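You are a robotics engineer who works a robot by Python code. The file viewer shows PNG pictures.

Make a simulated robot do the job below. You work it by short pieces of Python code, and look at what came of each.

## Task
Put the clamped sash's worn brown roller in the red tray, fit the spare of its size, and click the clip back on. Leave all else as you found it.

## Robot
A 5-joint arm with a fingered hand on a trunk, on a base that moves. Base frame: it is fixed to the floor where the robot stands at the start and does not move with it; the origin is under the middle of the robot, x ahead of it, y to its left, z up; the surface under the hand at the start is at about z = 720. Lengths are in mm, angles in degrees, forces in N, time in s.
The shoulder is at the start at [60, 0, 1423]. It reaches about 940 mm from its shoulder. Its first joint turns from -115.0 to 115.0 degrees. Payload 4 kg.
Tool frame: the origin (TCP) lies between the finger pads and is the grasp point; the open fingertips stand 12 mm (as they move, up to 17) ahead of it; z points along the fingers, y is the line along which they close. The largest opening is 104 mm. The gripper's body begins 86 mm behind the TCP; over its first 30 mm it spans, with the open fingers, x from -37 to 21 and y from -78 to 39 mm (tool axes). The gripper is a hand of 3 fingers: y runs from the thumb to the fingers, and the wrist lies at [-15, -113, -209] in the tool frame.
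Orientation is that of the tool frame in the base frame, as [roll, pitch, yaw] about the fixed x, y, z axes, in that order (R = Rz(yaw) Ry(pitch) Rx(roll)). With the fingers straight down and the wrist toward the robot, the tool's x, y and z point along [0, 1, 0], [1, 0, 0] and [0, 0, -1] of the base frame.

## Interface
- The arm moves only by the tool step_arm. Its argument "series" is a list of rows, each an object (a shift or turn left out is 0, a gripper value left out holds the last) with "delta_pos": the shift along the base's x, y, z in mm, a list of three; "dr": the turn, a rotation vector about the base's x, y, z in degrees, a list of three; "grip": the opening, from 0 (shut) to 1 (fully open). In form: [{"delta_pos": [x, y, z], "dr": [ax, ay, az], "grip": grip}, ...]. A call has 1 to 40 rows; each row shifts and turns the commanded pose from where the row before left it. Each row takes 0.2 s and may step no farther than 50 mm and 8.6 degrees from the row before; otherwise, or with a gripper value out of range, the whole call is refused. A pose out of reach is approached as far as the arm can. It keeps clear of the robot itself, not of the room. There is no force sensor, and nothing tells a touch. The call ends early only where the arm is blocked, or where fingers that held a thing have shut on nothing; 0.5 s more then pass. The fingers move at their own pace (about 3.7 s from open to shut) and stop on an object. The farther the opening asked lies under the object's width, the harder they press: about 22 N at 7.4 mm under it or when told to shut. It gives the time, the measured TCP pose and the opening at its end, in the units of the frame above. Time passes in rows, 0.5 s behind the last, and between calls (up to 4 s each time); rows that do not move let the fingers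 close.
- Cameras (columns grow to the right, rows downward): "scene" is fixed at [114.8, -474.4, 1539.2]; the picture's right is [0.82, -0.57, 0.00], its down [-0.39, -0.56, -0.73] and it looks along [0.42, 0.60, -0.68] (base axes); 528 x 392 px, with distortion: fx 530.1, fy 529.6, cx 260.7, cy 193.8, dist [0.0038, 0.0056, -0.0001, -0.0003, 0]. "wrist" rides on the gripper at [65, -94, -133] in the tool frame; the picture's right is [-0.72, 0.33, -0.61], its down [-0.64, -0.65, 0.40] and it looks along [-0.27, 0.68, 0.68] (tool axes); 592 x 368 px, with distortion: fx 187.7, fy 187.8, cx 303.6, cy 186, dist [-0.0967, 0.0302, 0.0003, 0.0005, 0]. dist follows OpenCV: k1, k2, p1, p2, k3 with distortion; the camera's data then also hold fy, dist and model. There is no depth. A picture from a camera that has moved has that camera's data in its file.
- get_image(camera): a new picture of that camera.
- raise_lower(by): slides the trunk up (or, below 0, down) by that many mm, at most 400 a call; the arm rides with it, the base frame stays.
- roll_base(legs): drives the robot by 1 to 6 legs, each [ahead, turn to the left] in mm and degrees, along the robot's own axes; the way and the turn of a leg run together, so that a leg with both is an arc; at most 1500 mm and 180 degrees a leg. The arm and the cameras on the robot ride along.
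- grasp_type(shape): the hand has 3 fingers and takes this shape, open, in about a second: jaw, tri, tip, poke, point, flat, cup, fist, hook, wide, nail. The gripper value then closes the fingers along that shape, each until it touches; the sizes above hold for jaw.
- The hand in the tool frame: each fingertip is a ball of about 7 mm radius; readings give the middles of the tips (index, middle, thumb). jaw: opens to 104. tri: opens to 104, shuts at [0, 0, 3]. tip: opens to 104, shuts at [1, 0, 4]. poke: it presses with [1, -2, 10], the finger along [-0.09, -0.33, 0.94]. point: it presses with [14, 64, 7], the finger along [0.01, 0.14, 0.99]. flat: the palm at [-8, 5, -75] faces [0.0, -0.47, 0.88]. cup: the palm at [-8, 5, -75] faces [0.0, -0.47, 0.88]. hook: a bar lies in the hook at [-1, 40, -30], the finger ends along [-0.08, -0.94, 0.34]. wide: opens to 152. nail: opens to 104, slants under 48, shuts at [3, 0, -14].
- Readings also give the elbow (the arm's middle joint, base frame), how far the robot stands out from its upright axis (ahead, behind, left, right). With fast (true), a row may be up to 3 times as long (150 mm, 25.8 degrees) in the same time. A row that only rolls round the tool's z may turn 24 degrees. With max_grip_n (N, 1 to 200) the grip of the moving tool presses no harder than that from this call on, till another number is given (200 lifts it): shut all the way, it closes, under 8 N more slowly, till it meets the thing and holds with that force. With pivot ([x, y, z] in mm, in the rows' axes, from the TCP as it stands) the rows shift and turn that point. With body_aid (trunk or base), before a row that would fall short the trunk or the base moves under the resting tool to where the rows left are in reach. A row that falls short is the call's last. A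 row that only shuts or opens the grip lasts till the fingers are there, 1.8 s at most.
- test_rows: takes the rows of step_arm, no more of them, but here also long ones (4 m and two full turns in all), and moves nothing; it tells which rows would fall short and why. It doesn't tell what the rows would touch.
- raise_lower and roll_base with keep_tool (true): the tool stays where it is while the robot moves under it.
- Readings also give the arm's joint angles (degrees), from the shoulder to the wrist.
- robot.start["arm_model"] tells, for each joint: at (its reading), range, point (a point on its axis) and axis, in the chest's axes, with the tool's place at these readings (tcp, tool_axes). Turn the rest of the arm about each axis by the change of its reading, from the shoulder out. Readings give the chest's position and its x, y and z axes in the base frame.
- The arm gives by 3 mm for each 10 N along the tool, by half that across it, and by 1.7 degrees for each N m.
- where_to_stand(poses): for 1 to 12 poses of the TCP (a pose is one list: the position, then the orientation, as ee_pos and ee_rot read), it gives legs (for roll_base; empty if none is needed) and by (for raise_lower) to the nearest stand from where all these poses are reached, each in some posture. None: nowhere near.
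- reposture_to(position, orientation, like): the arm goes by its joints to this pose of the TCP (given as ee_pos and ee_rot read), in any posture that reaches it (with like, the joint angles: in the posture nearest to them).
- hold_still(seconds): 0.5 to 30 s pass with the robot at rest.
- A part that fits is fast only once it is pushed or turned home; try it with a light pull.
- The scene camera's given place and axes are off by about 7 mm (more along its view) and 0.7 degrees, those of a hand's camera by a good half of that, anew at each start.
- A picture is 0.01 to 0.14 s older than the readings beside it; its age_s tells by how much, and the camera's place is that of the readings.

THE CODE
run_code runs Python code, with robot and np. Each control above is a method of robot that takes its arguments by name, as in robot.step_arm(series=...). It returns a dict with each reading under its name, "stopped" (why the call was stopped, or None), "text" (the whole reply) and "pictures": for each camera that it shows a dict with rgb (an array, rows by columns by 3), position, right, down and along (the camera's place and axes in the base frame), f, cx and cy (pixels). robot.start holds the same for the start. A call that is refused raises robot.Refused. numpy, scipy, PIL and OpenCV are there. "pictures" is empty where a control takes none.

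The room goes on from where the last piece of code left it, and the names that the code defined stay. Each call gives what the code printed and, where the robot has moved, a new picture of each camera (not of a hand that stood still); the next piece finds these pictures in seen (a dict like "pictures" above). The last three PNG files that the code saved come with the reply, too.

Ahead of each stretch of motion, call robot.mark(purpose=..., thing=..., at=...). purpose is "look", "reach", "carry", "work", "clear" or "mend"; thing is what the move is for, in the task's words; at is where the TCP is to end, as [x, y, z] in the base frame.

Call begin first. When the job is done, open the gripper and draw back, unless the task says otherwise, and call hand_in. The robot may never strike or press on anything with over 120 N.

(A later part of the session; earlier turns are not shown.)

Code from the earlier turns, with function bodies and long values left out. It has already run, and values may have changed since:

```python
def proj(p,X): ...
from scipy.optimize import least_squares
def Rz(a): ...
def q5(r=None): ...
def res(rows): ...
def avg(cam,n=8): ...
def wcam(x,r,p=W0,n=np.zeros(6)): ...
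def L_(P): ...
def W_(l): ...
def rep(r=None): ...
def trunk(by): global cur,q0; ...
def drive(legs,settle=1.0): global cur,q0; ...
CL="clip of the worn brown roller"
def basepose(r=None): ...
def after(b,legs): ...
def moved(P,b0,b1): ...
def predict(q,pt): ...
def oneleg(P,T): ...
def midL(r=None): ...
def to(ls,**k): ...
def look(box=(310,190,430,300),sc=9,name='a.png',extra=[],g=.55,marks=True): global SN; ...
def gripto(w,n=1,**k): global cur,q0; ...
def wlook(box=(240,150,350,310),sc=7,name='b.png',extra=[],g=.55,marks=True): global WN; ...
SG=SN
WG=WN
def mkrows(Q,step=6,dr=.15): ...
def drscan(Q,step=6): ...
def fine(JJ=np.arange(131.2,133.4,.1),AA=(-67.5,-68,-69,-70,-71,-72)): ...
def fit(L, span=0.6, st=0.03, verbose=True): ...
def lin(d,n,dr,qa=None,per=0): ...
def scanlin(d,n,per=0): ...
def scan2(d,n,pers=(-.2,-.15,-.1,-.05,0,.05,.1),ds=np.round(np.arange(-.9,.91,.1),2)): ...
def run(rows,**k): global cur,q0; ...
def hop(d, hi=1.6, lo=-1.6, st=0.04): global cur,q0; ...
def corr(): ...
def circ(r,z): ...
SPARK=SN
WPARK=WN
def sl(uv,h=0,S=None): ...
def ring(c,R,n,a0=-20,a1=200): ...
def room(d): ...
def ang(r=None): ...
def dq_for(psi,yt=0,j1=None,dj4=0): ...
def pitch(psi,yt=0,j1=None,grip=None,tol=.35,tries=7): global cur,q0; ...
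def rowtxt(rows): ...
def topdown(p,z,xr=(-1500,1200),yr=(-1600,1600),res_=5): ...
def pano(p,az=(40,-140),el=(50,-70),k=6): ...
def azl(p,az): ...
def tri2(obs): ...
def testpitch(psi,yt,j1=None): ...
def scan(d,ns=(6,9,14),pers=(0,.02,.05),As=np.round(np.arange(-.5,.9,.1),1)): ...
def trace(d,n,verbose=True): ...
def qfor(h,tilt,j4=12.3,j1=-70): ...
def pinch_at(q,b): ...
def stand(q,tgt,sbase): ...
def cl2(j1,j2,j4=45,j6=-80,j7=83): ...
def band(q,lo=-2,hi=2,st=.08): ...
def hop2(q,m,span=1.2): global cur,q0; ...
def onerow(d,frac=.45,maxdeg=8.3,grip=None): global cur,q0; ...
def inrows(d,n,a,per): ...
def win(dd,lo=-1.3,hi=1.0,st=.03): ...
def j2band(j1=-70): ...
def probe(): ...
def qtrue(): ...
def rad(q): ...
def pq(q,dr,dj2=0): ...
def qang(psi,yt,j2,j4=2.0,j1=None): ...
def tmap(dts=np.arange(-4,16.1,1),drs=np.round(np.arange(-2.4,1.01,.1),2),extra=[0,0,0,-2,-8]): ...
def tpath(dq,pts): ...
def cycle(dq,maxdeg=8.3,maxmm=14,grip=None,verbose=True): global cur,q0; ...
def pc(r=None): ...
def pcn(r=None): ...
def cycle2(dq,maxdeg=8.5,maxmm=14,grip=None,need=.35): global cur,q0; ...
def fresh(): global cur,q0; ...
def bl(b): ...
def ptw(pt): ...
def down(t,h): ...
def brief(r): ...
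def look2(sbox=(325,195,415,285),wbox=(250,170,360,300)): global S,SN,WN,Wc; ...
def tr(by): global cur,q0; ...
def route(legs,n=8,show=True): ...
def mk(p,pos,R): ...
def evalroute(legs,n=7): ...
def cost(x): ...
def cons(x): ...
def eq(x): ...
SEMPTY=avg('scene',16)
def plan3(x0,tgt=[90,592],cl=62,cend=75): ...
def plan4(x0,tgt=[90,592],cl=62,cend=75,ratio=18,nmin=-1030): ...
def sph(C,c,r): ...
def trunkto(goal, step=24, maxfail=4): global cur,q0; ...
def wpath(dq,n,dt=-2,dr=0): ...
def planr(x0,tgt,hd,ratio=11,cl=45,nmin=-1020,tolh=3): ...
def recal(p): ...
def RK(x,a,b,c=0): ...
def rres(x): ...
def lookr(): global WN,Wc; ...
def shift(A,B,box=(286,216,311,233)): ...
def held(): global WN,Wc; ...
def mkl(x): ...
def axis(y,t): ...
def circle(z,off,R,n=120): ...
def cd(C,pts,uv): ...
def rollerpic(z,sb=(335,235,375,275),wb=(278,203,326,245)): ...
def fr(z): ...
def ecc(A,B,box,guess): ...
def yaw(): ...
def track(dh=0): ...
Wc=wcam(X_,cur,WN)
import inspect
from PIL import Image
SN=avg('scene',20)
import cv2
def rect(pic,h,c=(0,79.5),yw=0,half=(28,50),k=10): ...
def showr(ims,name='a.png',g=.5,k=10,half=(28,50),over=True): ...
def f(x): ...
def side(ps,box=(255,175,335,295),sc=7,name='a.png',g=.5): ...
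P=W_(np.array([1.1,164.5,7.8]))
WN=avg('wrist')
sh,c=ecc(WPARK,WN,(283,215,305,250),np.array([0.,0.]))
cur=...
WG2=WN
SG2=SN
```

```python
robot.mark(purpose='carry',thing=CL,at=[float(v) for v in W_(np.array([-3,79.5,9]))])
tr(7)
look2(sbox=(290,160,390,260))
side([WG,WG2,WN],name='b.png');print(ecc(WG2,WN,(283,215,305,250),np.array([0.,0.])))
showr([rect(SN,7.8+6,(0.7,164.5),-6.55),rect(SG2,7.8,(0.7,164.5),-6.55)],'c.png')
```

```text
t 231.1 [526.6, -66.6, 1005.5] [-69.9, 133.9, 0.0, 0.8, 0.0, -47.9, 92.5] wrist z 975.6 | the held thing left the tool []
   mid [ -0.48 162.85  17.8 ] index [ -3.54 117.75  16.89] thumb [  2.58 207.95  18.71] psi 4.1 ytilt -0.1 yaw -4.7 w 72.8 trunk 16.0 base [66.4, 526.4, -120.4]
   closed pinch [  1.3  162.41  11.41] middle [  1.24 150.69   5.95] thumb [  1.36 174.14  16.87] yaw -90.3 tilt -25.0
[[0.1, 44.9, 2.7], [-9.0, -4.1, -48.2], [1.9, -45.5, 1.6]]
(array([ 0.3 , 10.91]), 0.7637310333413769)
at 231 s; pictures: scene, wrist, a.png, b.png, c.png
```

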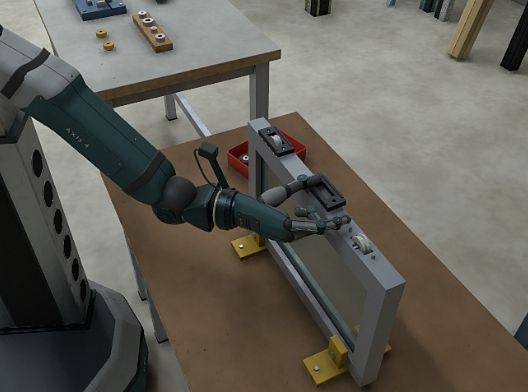

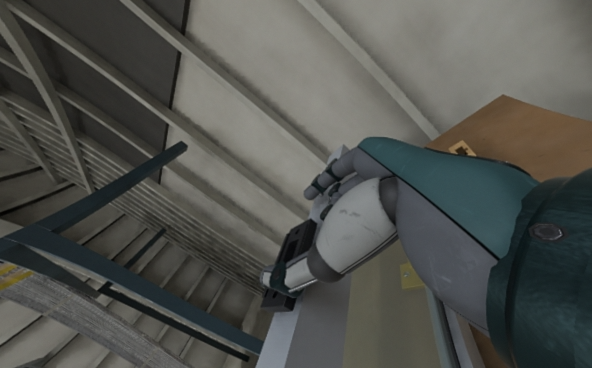

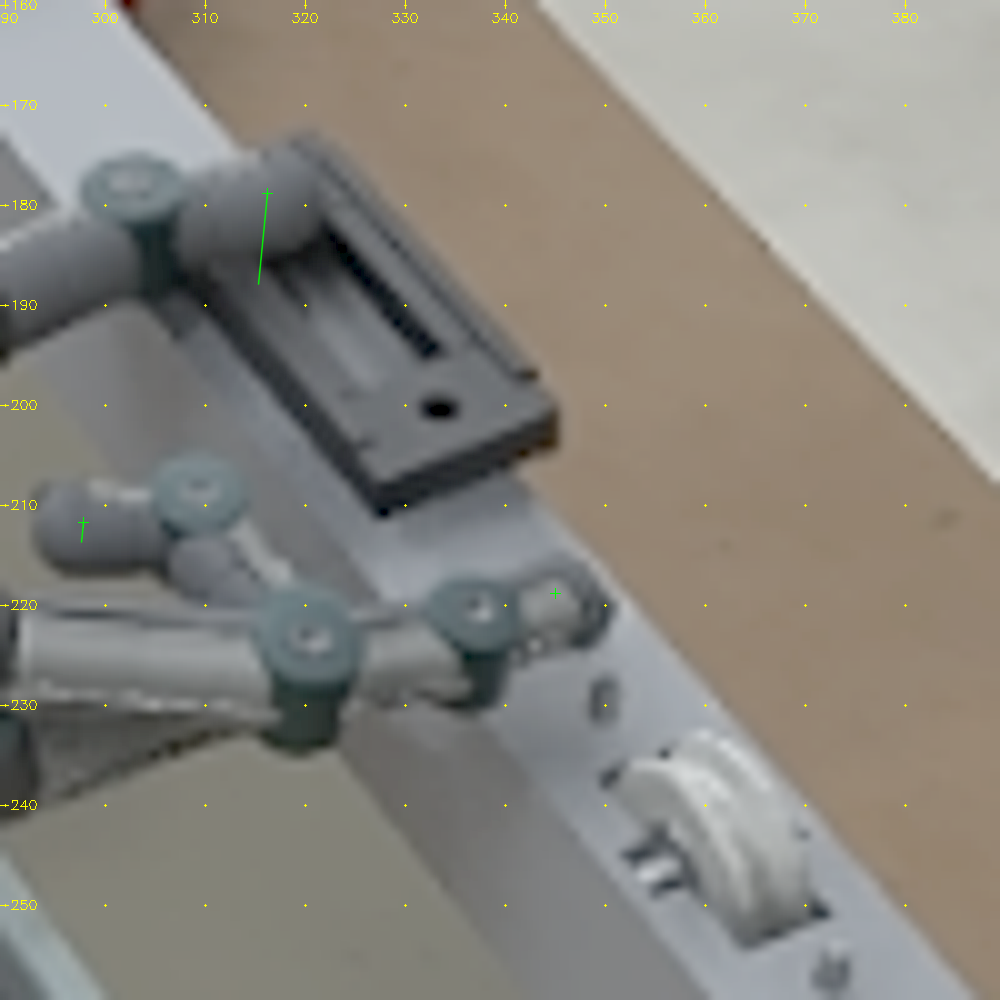

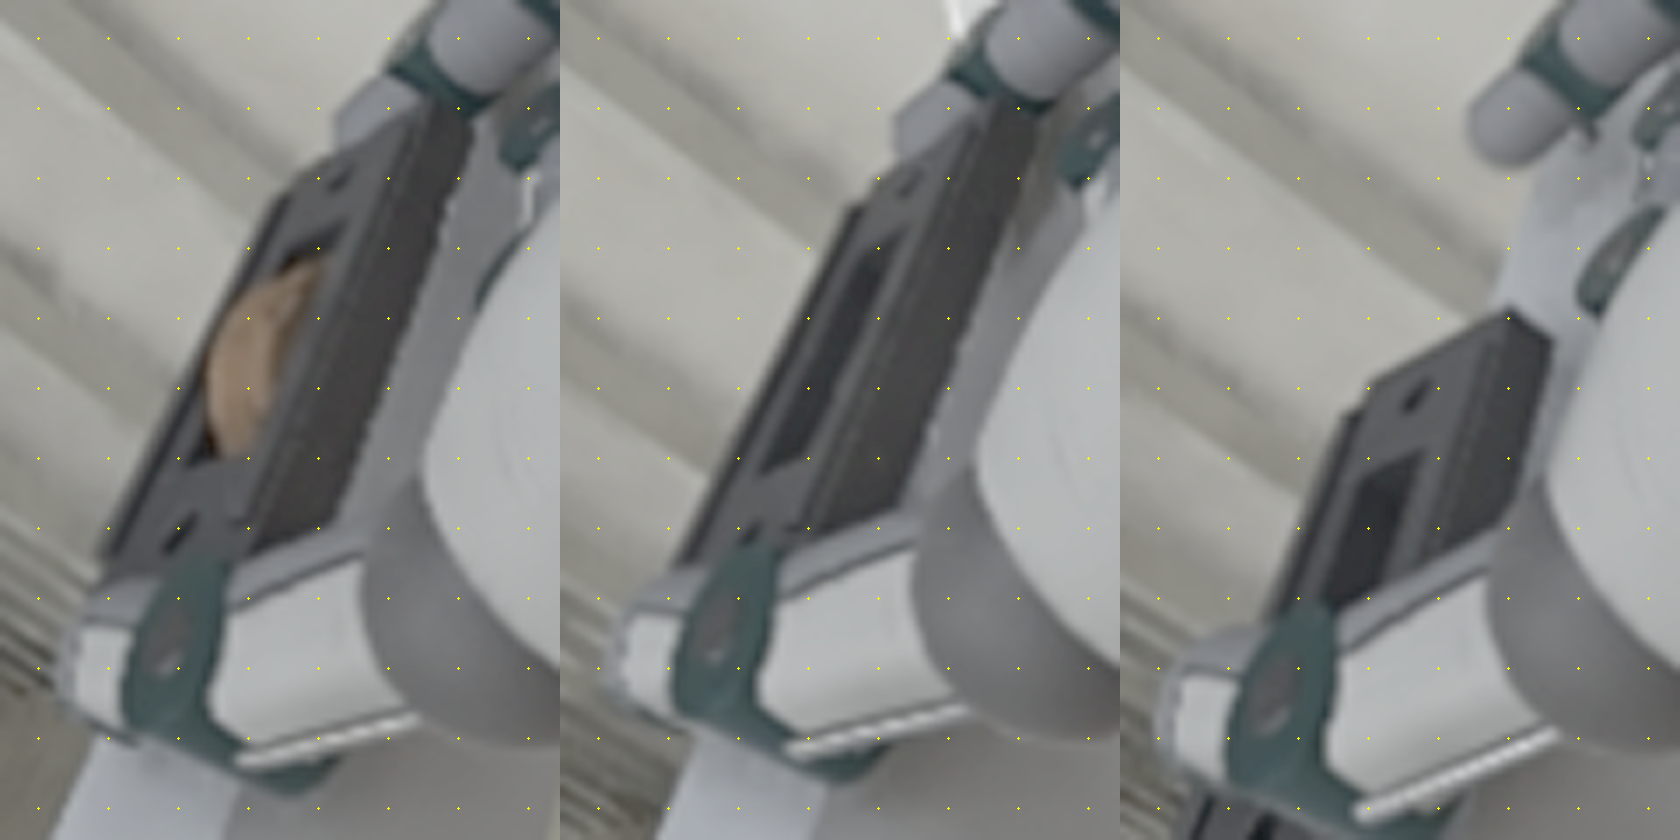

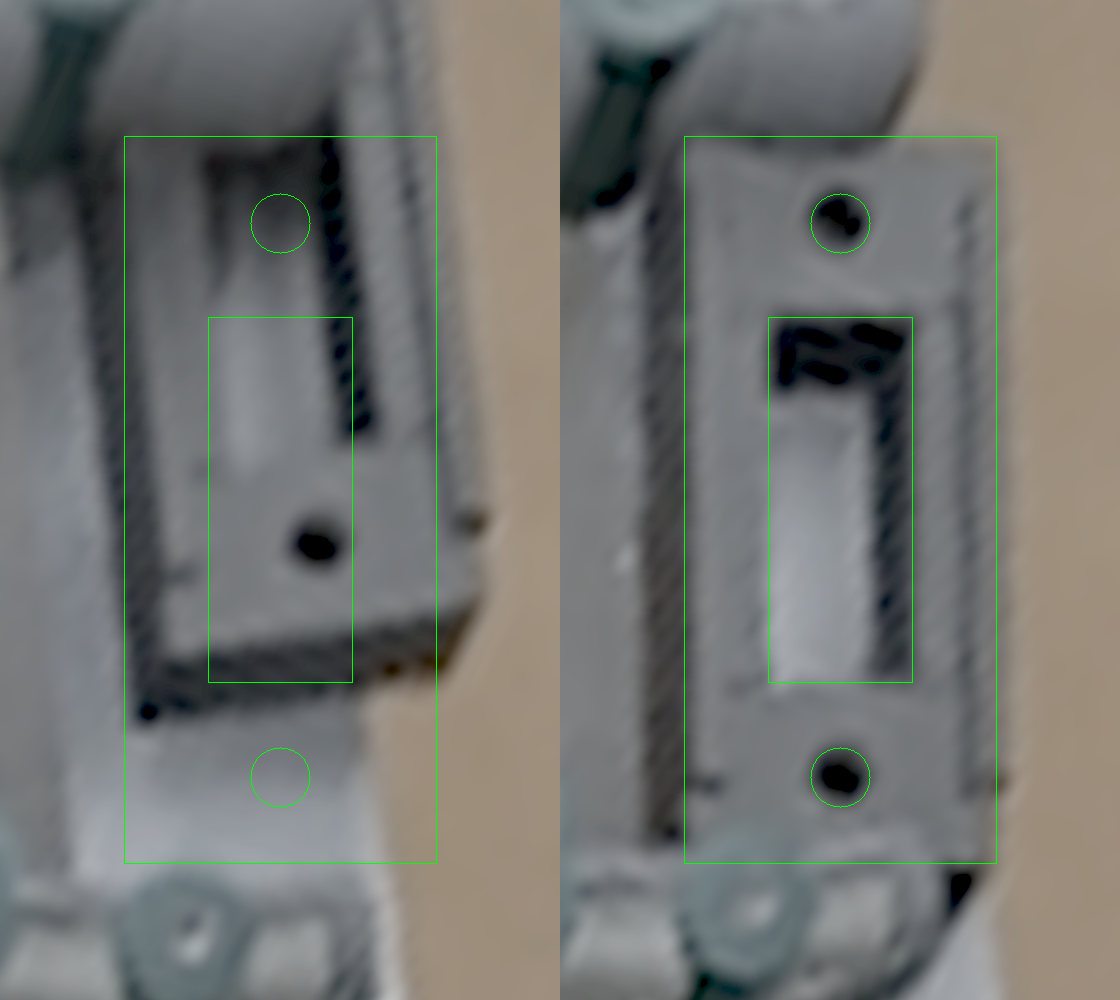

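```python
fresh();print(cur['fingertips'])
look2(sbox=(285,150,385,250),wbox=(240,170,350,330))
showr([rect(SN,7.8,(5,195),0),rect(SN,0,(0,195),0)],'c.png')
```

```text
t 232.4 [526.6, -65.1, 1005.7] [-69.8, 134.1, 0.0, 0.3, 0.0, -47.3, 92.7] wrist z 976.3 |  []
   mid [ -0.36 164.56  17.47] index [ -2.13 126.12  17.4 ] thumb [  1.42 202.99  17.54] psi 4.1 ytilt -0.3 yaw -4.7 w 60.5 trunk 16.0 base [66.4, 526.5, -120.4]
[[0.5, 37.9, 3.8], [-9.1, -4.3, -47.2], [0.4, -39.0, 1.1]]
at 232 s; pictures: scene, wrist, a.png, b.png, c.png
```

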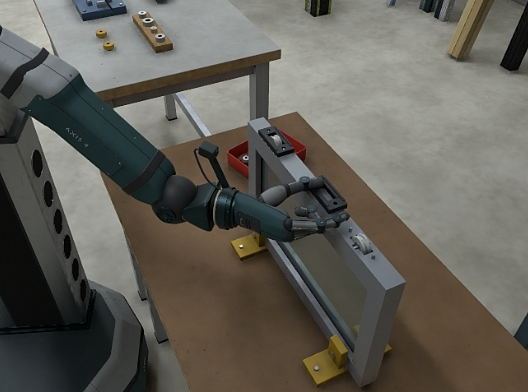

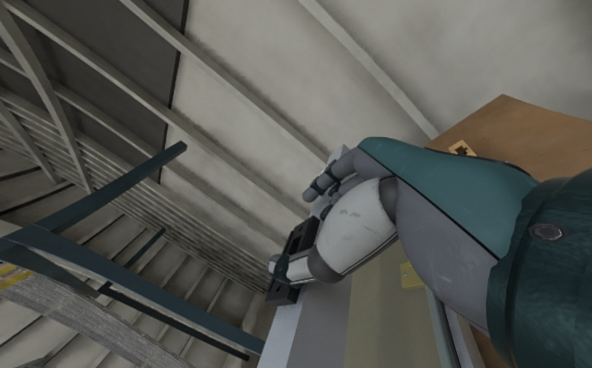

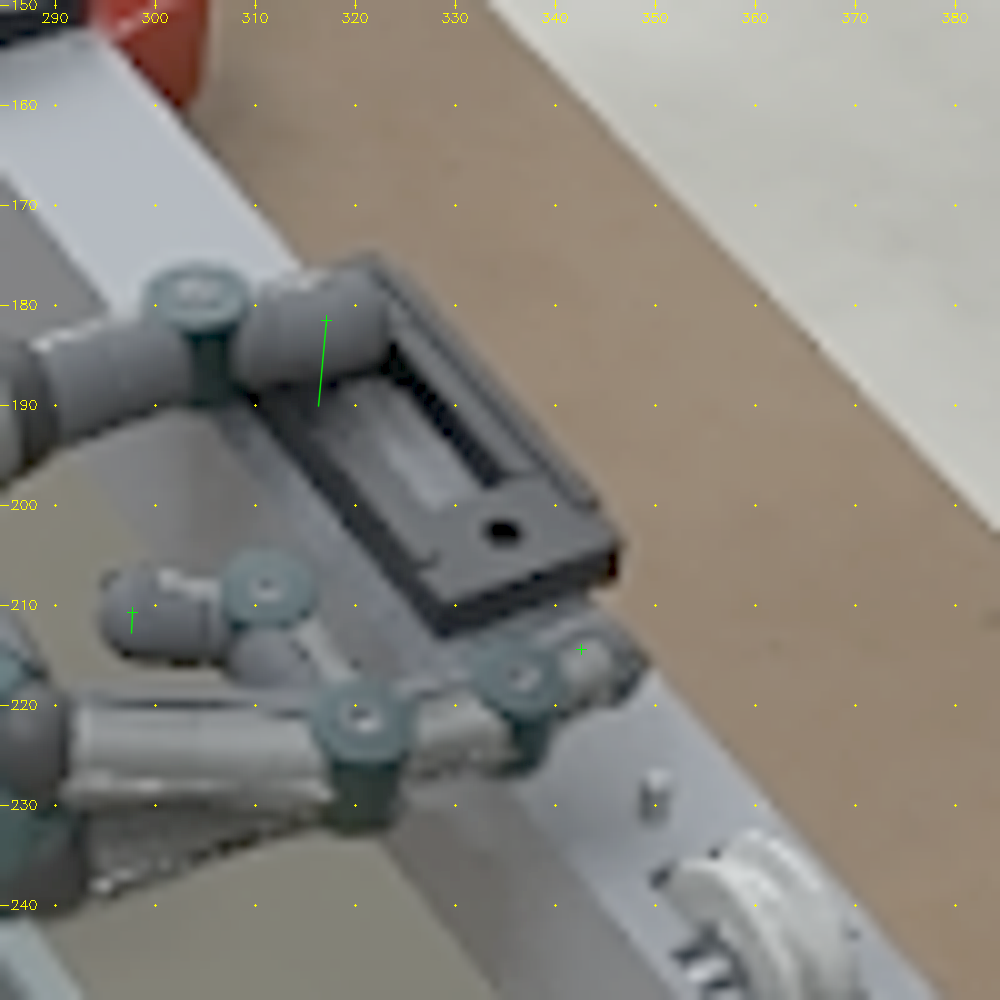

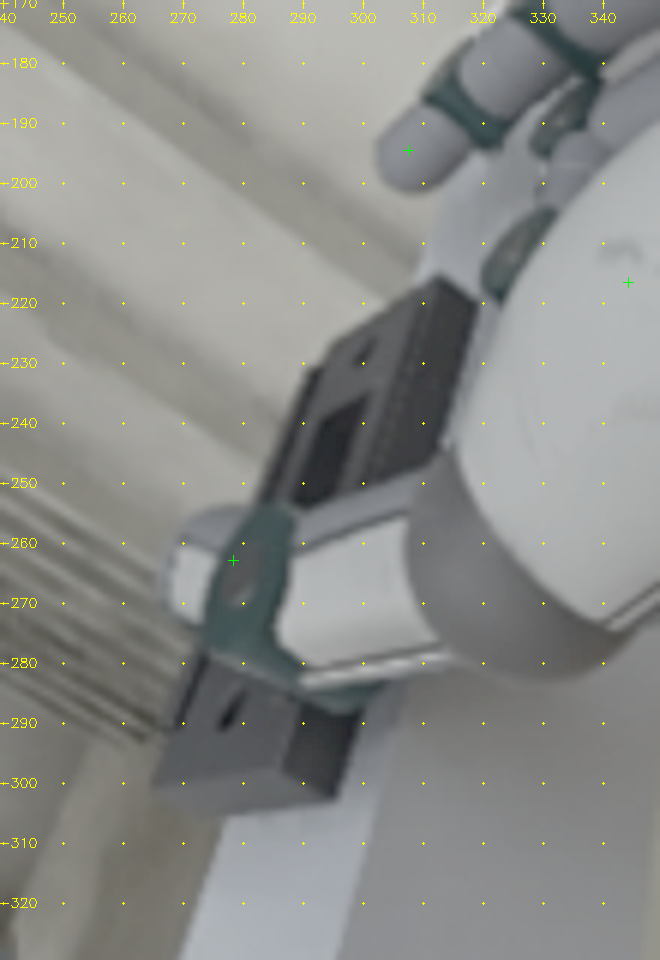

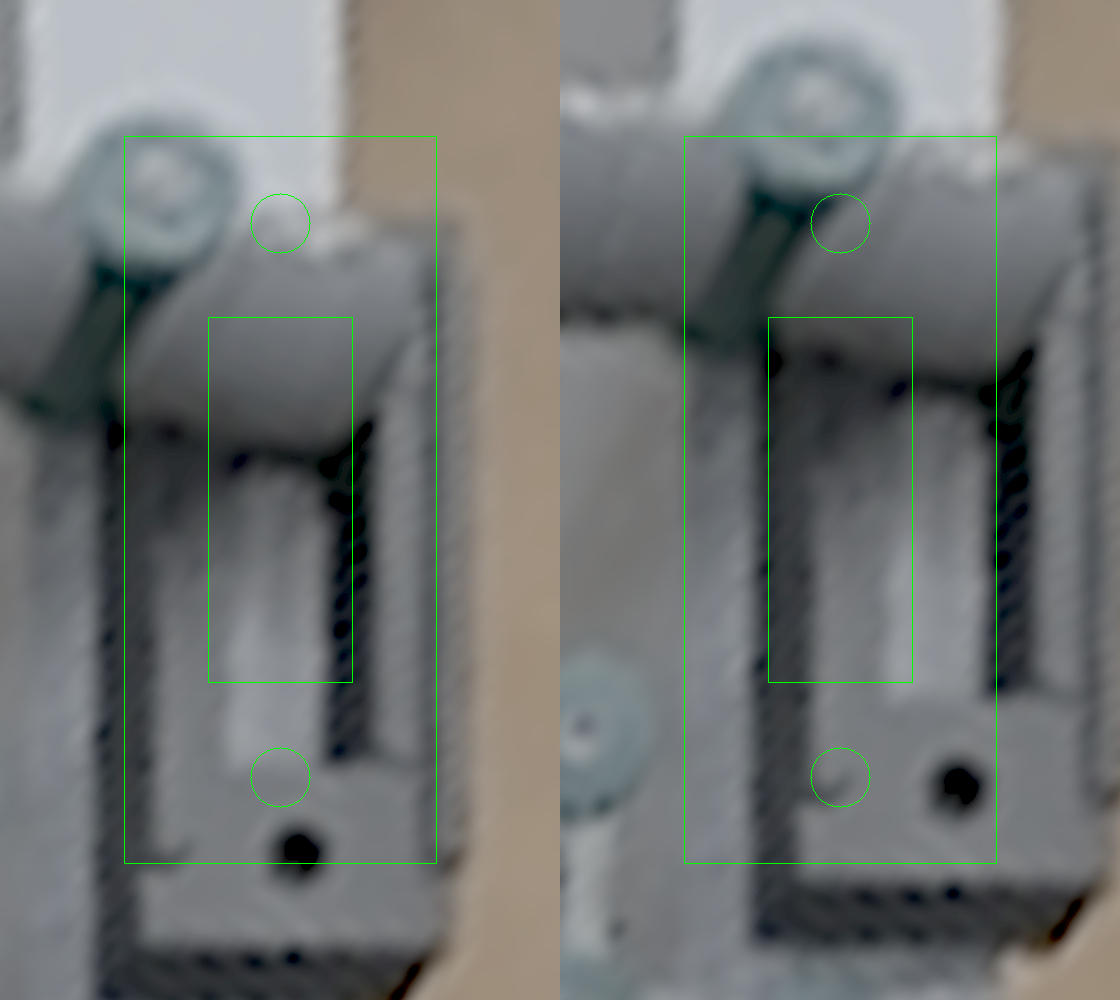

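```python
robot.mark(purpose='mend',thing=CL,at=[float(v) for v in W_(np.array([3,187,8]))])
tr(15)
if midL()[2]>26: gripto(90,max_grip_n=10)
look2(sbox=(285,150,385,250),wbox=(240,170,350,330))
showr([rect(SN,7.8,(7,187.3),-.5),rect(SG2,7.8,(0.7,164.5),-6.55)],'c.png')
```

```text
t 233.4 [526.4, -65.9, 1020.1] [-69.8, 133.6, 0.0, 1.5, 0.0, -48.2, 92.4] wrist z 990.6 |  []
   mid [  0.56 163.31  30.88] index [ -2.21 125.3   31.96] thumb [  3.33 201.31  29.8 ] psi 4.0 ytilt -0.1 yaw -4.7 w 59.9 trunk 1.0 base [66.4, 526.4, -120.4]
   closed pinch [  0.98 163.08  26.  ] middle [  0.91 151.35  20.54] thumb [  1.05 174.8   31.47] yaw -90.3 tilt -25.0
[[0.5, 37.9, 3.8], [-9.1, -4.3, -47.2], [-1.7, -38.3, 3.0]]
t 234.1 [526.5, -65.6, 1020.4] [-69.8, 133.6, 0.0, 1.5, 0.0, -48.2, 92.4] wrist z 990.9 |  []
   mid [  1.06 163.58  31.87] index [ -2.91 111.53  32.27] thumb [  5.04 215.63  31.46] psi 4.0 ytilt -0.1 yaw -4.7 w 89.5 trunk 1.0 base [66.4, 526.5, -120.4]
[[0.5, 52.0, 4.2], [-9.1, -4.3, -47.2], [-0.4, -52.4, 3.6]]
at 234 s; pictures: scene, wrist, a.png, b.png, c.png
```

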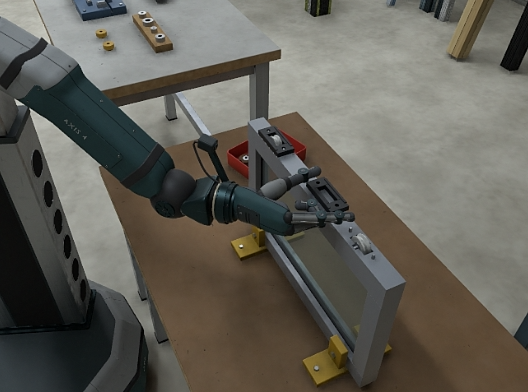

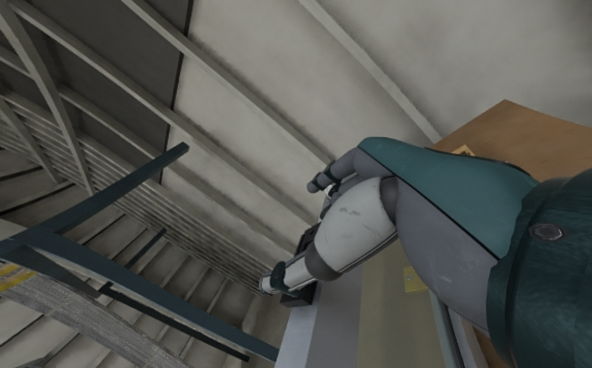

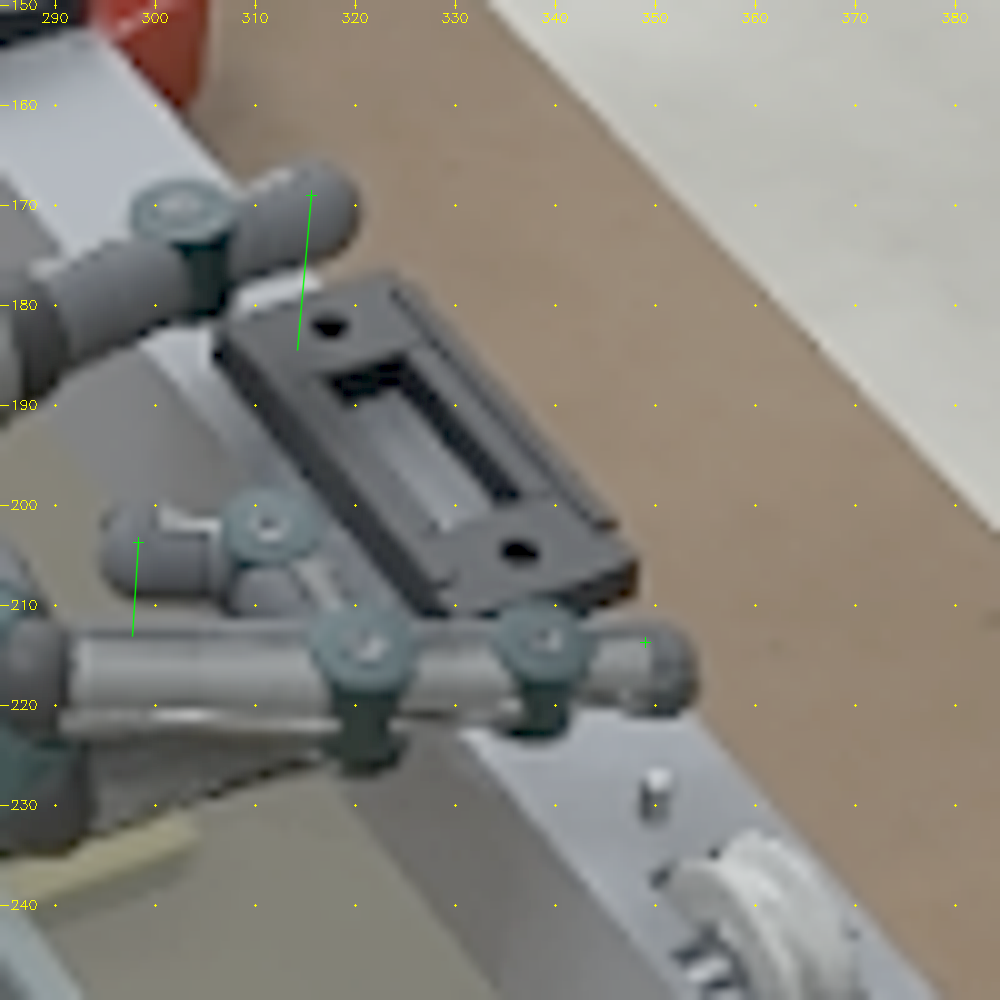

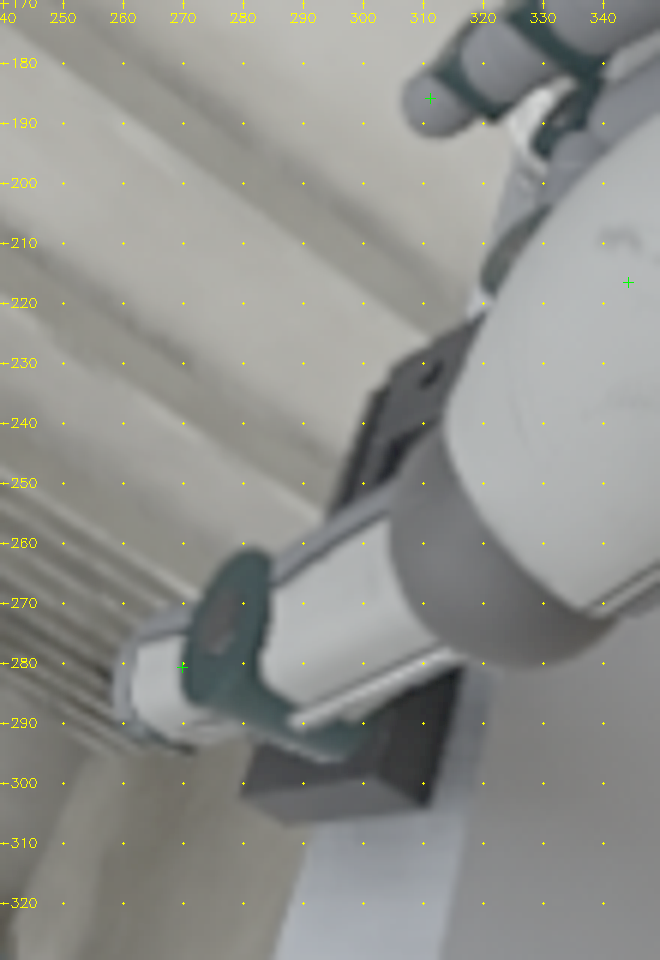

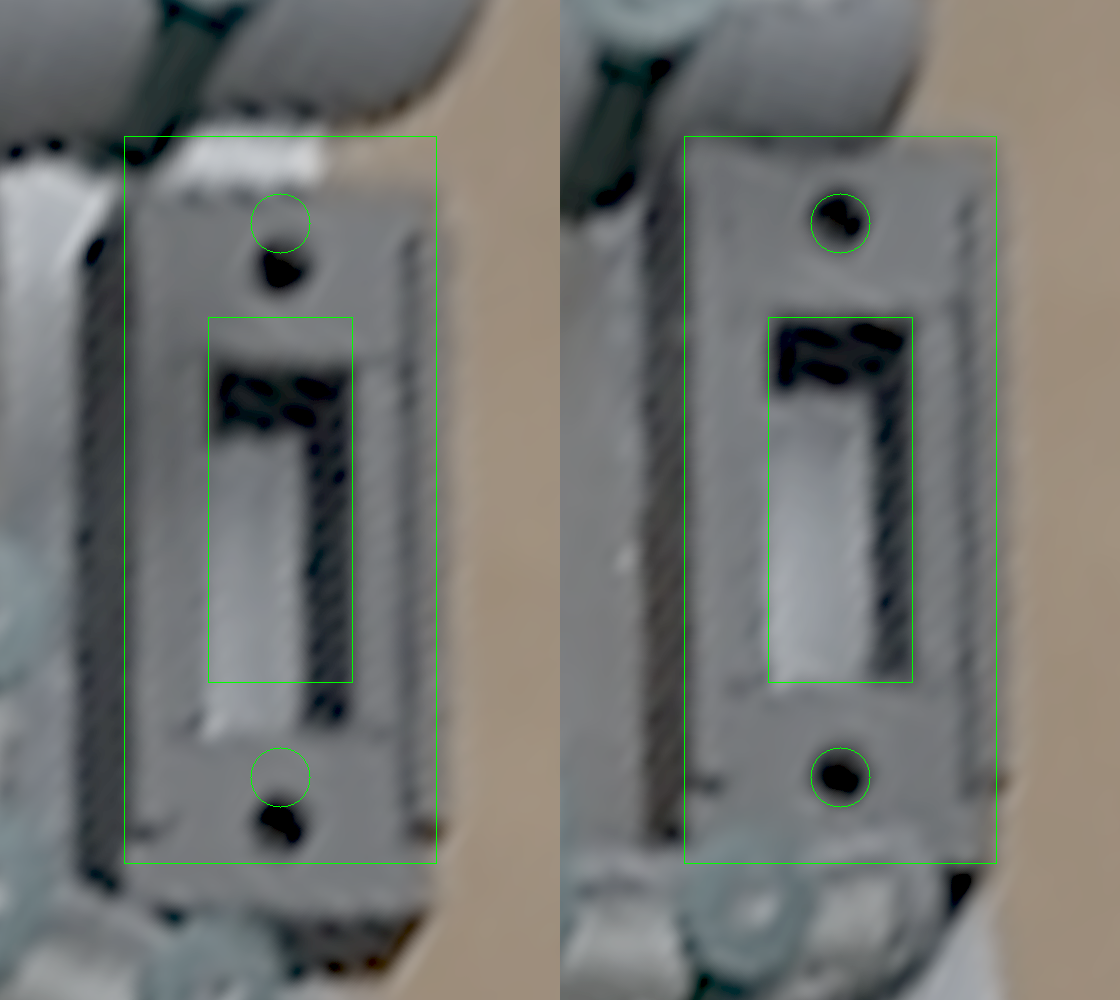

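```python
def holes(pic,h,c,yw,show=True):
    c=np.array(c[:2],float)
    for it in range(3):
        im=rect(pic,h,c,yw).astype(float).mean(2);Hs=[]
        for s in (-27.7,27.7):
            cx,cy=280,(50-s)*10;Y,Xx=np.mgrid[:im.shape[0],:im.shape[1]]
            for k in range(4):
                r=np.hypot(Xx-cx,Y-cy);bg=np.median(im[(r>38)&(r<50)]);w=np.clip(bg*.8-im,0,None)*(r<38);cx,cy=(w*Xx).sum()/w.sum(),(w*Y).sum()/w.sum()
            Hs.append(c+Rz(yw)[:2,:2]@np.array([cx/10-28,50-cy/10]))
        c=(Hs[0]+Hs[1])/2;d=Hs[1]-Hs[0];yw=np.degrees(np.arctan2(-d[0],d[1]))
    if show: print('clip',c.round(2),'yaw %.2f'%yw,'len %.2f'%np.linalg.norm(d),Hs[0].round(2),Hs[1].round(2))
    return c,yw
holes(SEMPTY,7.8,(1.1,164.5),-6.5);cc,cy_=holes(SN,7.8,(7.1,182.7),-.7)
rows=wpath(dq_for(-1.3,0),4,dt=-2,dr=-.7);print(dq_for(-1.3,0),res(rows));dP=L_(np.sum([r['delta_pos'] for r in rows],0))-L_(np.zeros(3));print(dP)
rows0=wpath(dq_for(-1.3,0),4,dt=0,dr=0);print(L_(np.sum([r['delta_pos'] for r in rows0],0))-L_(np.zeros(3)))
b0=basepose();Pm=W_(midL());Tg=W_(np.array([6.3,182.7,9])-[dP[0],dP[1],0]);print(b0,bl(b0))
for hd in (-118.8,-118.2):
  def mk_(x): return [[0,-5.9],[x[0],0],[0,hd-b0[2]+5.9],[x[1],0]]
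  def f(x): return (moved(Pm,b0,after(b0,mk_(x)))-Tg)[:2]
  x=least_squares(f,[50,-50]).x;print(mk_(x));o=route(mk_(x),1)
```

```text
clip [  1.1  164.55] yaw -6.58 len 55.58 [ -2.09 136.95] [  4.28 192.16]
clip [  7.02 182.74] yaw -0.56 len 55.60 [  6.75 154.94] [  7.29 210.54]
[ 0.    0.    0.    4.19 -3.25] OK
[  0.27   0.94 -20.11]
[  1.69  -0.32 -19.16]
[  66.4   526.5  -120.39] [-548.45  678.06 -111.55]
[[0, -5.9], [np.float64(72.78219812874617), 0], [0, np.float64(7.490886613500331)], [np.float64(-71.61151442806339), 0]]
[-548.  678. -117.] roller [-55. 110.  32.] thumb 27 rib 1223 legs 317 994

[-582.  613. -117.] roller [-89.  46.  32.] thumb 61 rib 1159 legs 358 944

[-582.  613. -110.] roller [-19. 115.  32.] roller -9 rib 1159 legs 358 944

[-558.  681. -110.] roller [  6. 182.  32.] roller -12 rib 1226 legs 326 999

[[0, -5.9], [np.float64(88.31108065193274), 0], [0, np.float64(8.090886613500325)], [np.float64(-79.66595651343225), 0]]
[-548.  678. -117.] roller [-55. 110.  32.] thumb 27 rib 1223 legs 317 994

[-589.  600. -117.] roller [-96.  32.  32.] thumb 68 rib 1146 legs 368 933

[-589.  600. -109.] roller [-21. 107.  32.] roller -7 rib 1146 legs 368 933

[-563.  675. -109.] roller [  6. 182.  32.] roller -12 rib 1220 legs 331 995
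at 234 s; pictures: scene, wrist
```

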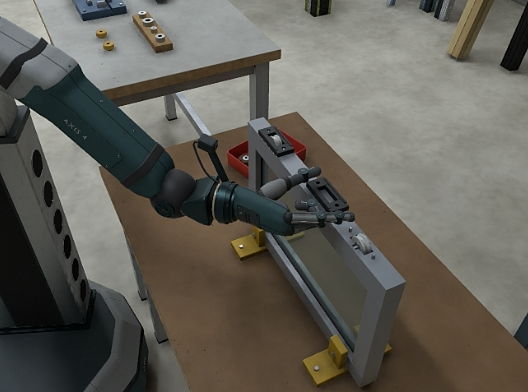

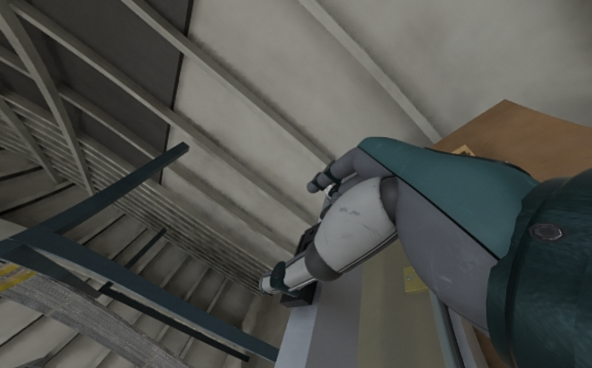

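```python
hd=-118.3
def mk_(x): return [[20,-5.9],[x[0],0],[0,hd-b0[2]+5.9],[x[1],0]]
def f(x): return (moved(Pm,b0,after(b0,mk_(x)))-Tg)[:2]
x=least_squares(f,[50,-50]).x;legs=mk_(x);print(legs)
drive(legs[:3],settle=.5)
if not cur['stopped']:
    lg=oneleg(W_(midL()),Tg);print(lg)
    if abs(lg[1])<1.5: drive([lg])
look2(sbox=(285,150,385,250),wbox=(240,170,350,330));holes(SN,7.8,cc,cy_)
```

```text
[[20, -5.9], [np.float64(73.2098518332812), 0], [0, np.float64(7.990886613500331)], [np.float64(-85.84737496673407), 0]]
t 236.8 [493.5, -123.9, 1019.0] [-69.8, 133.7, 0.0, 1.4, 0.0, -48.2, 92.4] wrist z 990.1 |  []
   mid [-22.5  101.16  30.56] index [-24.56  49.    30.86] thumb [-20.44 153.32  30.26] psi 3.9 ytilt -0.2 yaw -2.6 w 89.6 trunk 1.0 base [12.2, 453.8, -118.4]
[-85.51  -0.  ]
t 238.5 [531.1, -50.9, 1018.3] [-69.8, 133.7, 0.0, 1.4, 0.0, -48.2, 92.4] wrist z 989.4 |  []
   mid [  5.47 180.3   30.66] index [  3.41 128.14  30.96] thumb [  7.53 232.46  30.36] psi 3.9 ytilt -0.2 yaw -2.6 w 89.6 trunk 1.0 base [53.1, 532.3, -118.4]
code237:8: RuntimeWarning: invalid value encountered in scalar divide
  r=np.hypot(Xx-cx,Y-cy);bg=np.median(im[(r>38)&(r<50)]);w=np.clip(bg*.8-im,0,None)*(r<38);cx,cy=(w*Xx).sum()/w.sum(),(w*Y).sum()/w.sum()
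numpy/_core/fromnumeric.py:3860: RuntimeWarning: Mean of empty slice.
  return _methods._mean(a, axis=axis, dtype=dtype,
numpy/_core/_methods.py:144: RuntimeWarning: invalid value encountered in scalar divide
  ret = ret.dtype.type(ret / rcount)
clip [nan nan] yaw nan len nan [nan nan] [nan nan]
at 240 s; pictures: scene, wrist, a.png, b.png
```

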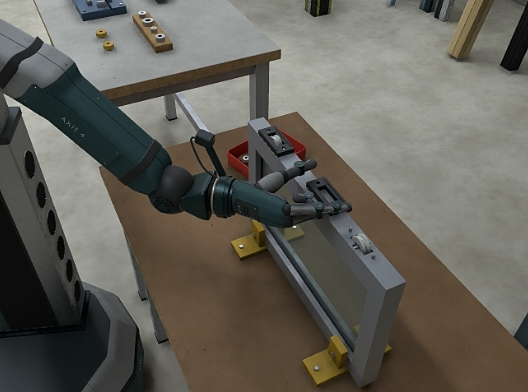

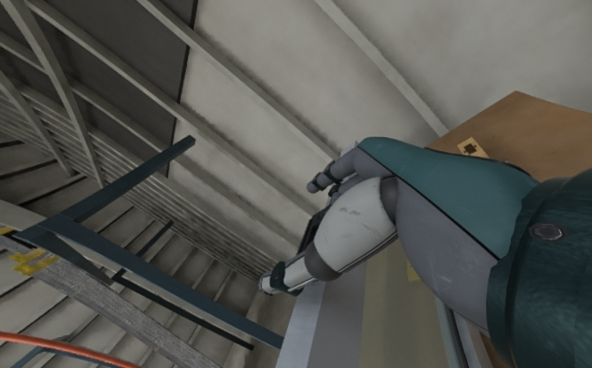

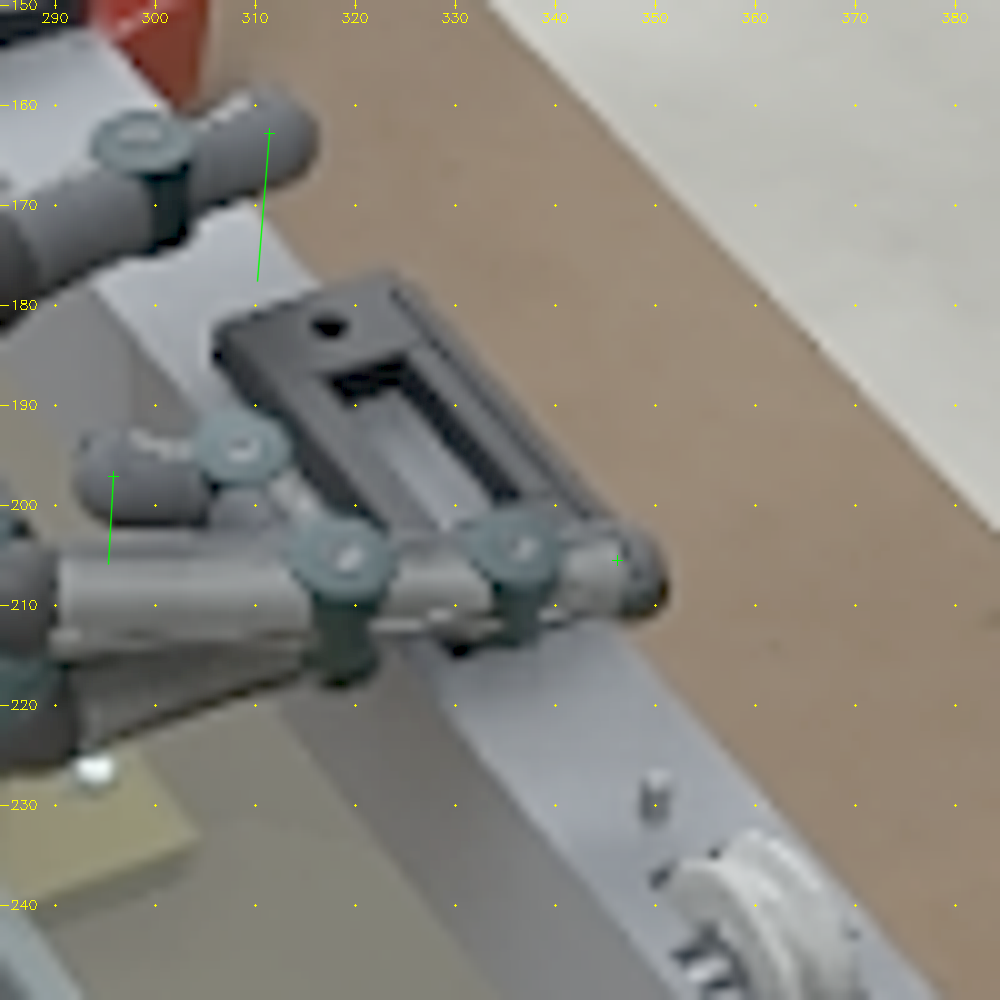

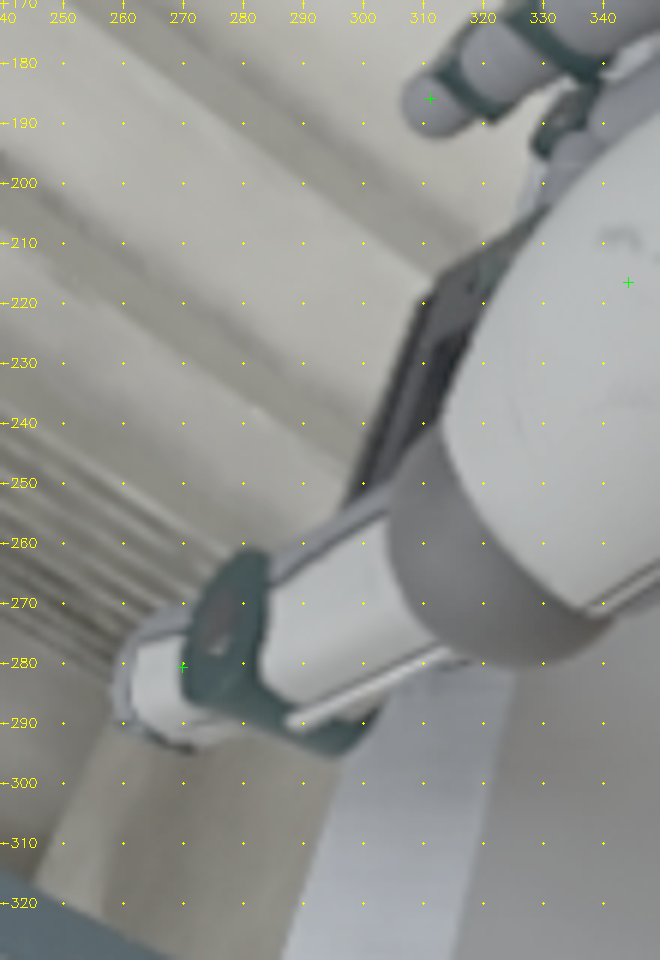

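```python
drive([[-2.5,0]],settle=.5)
dq=dq_for(-1.0,-.8);rows=wpath(dq,4,dt=-2,dr=-.7);print(dq,res(rows));dP=L_(np.sum([r['delta_pos'] for r in rows],0))-L_(np.zeros(3));print(dP,midL()+dP)
if res(rows)=='OK' and (midL()+dP)[2]>8.3: run(rows)
print(cur['fingertips'])
look2(sbox=(285,150,385,250),wbox=(240,170,350,330));side([WG,WG2,WN],name='b.png')
showr([rect(SN,7.8,cc-[8,0],cy_,half=(40,65)),rect(SG,8.3,(0.25-8,79.5),0,half=(40,65))],'c.png',over=False)
```

```text
t 240.1 [534.2, -46.7, 1018.8] [-69.8, 133.7, 0.0, 1.4, 0.0, -48.2, 92.4] wrist z 989.7 |  []
   mid [  6.47 182.98  30.36] index [  4.41 130.82  30.75] thumb [  8.53 235.14  29.97] psi 3.9 ytilt -0.1 yaw -2.6 w 89.6 trunk 1.0 base [52.5, 526.6, -118.3]
[ 0.    0.    0.    4.34 -2.38] OK
[  0.12   0.75 -20.19] [  6.59 183.74  10.17]
t 242.0 [534.8, -48.1, 998.8] [-69.8, 132.8, 0.0, 3.6, 0.0, -45.4, 90.0] wrist z 988.1 |  []
   mid [  6.59 182.28   9.94] index [  4.38 130.12   9.71] thumb [  8.8  234.43  10.18] psi -0.8 ytilt -0.7 yaw -2.8 w 89.6 trunk 1.0 base [52.5, 526.6, -118.3]
[[0.5, 52.0, 4.2], [-9.1, -4.3, -47.2], [-0.4, -52.4, 3.6]]
at 242 s; pictures: scene, wrist, a.png, b.png, c.png
```

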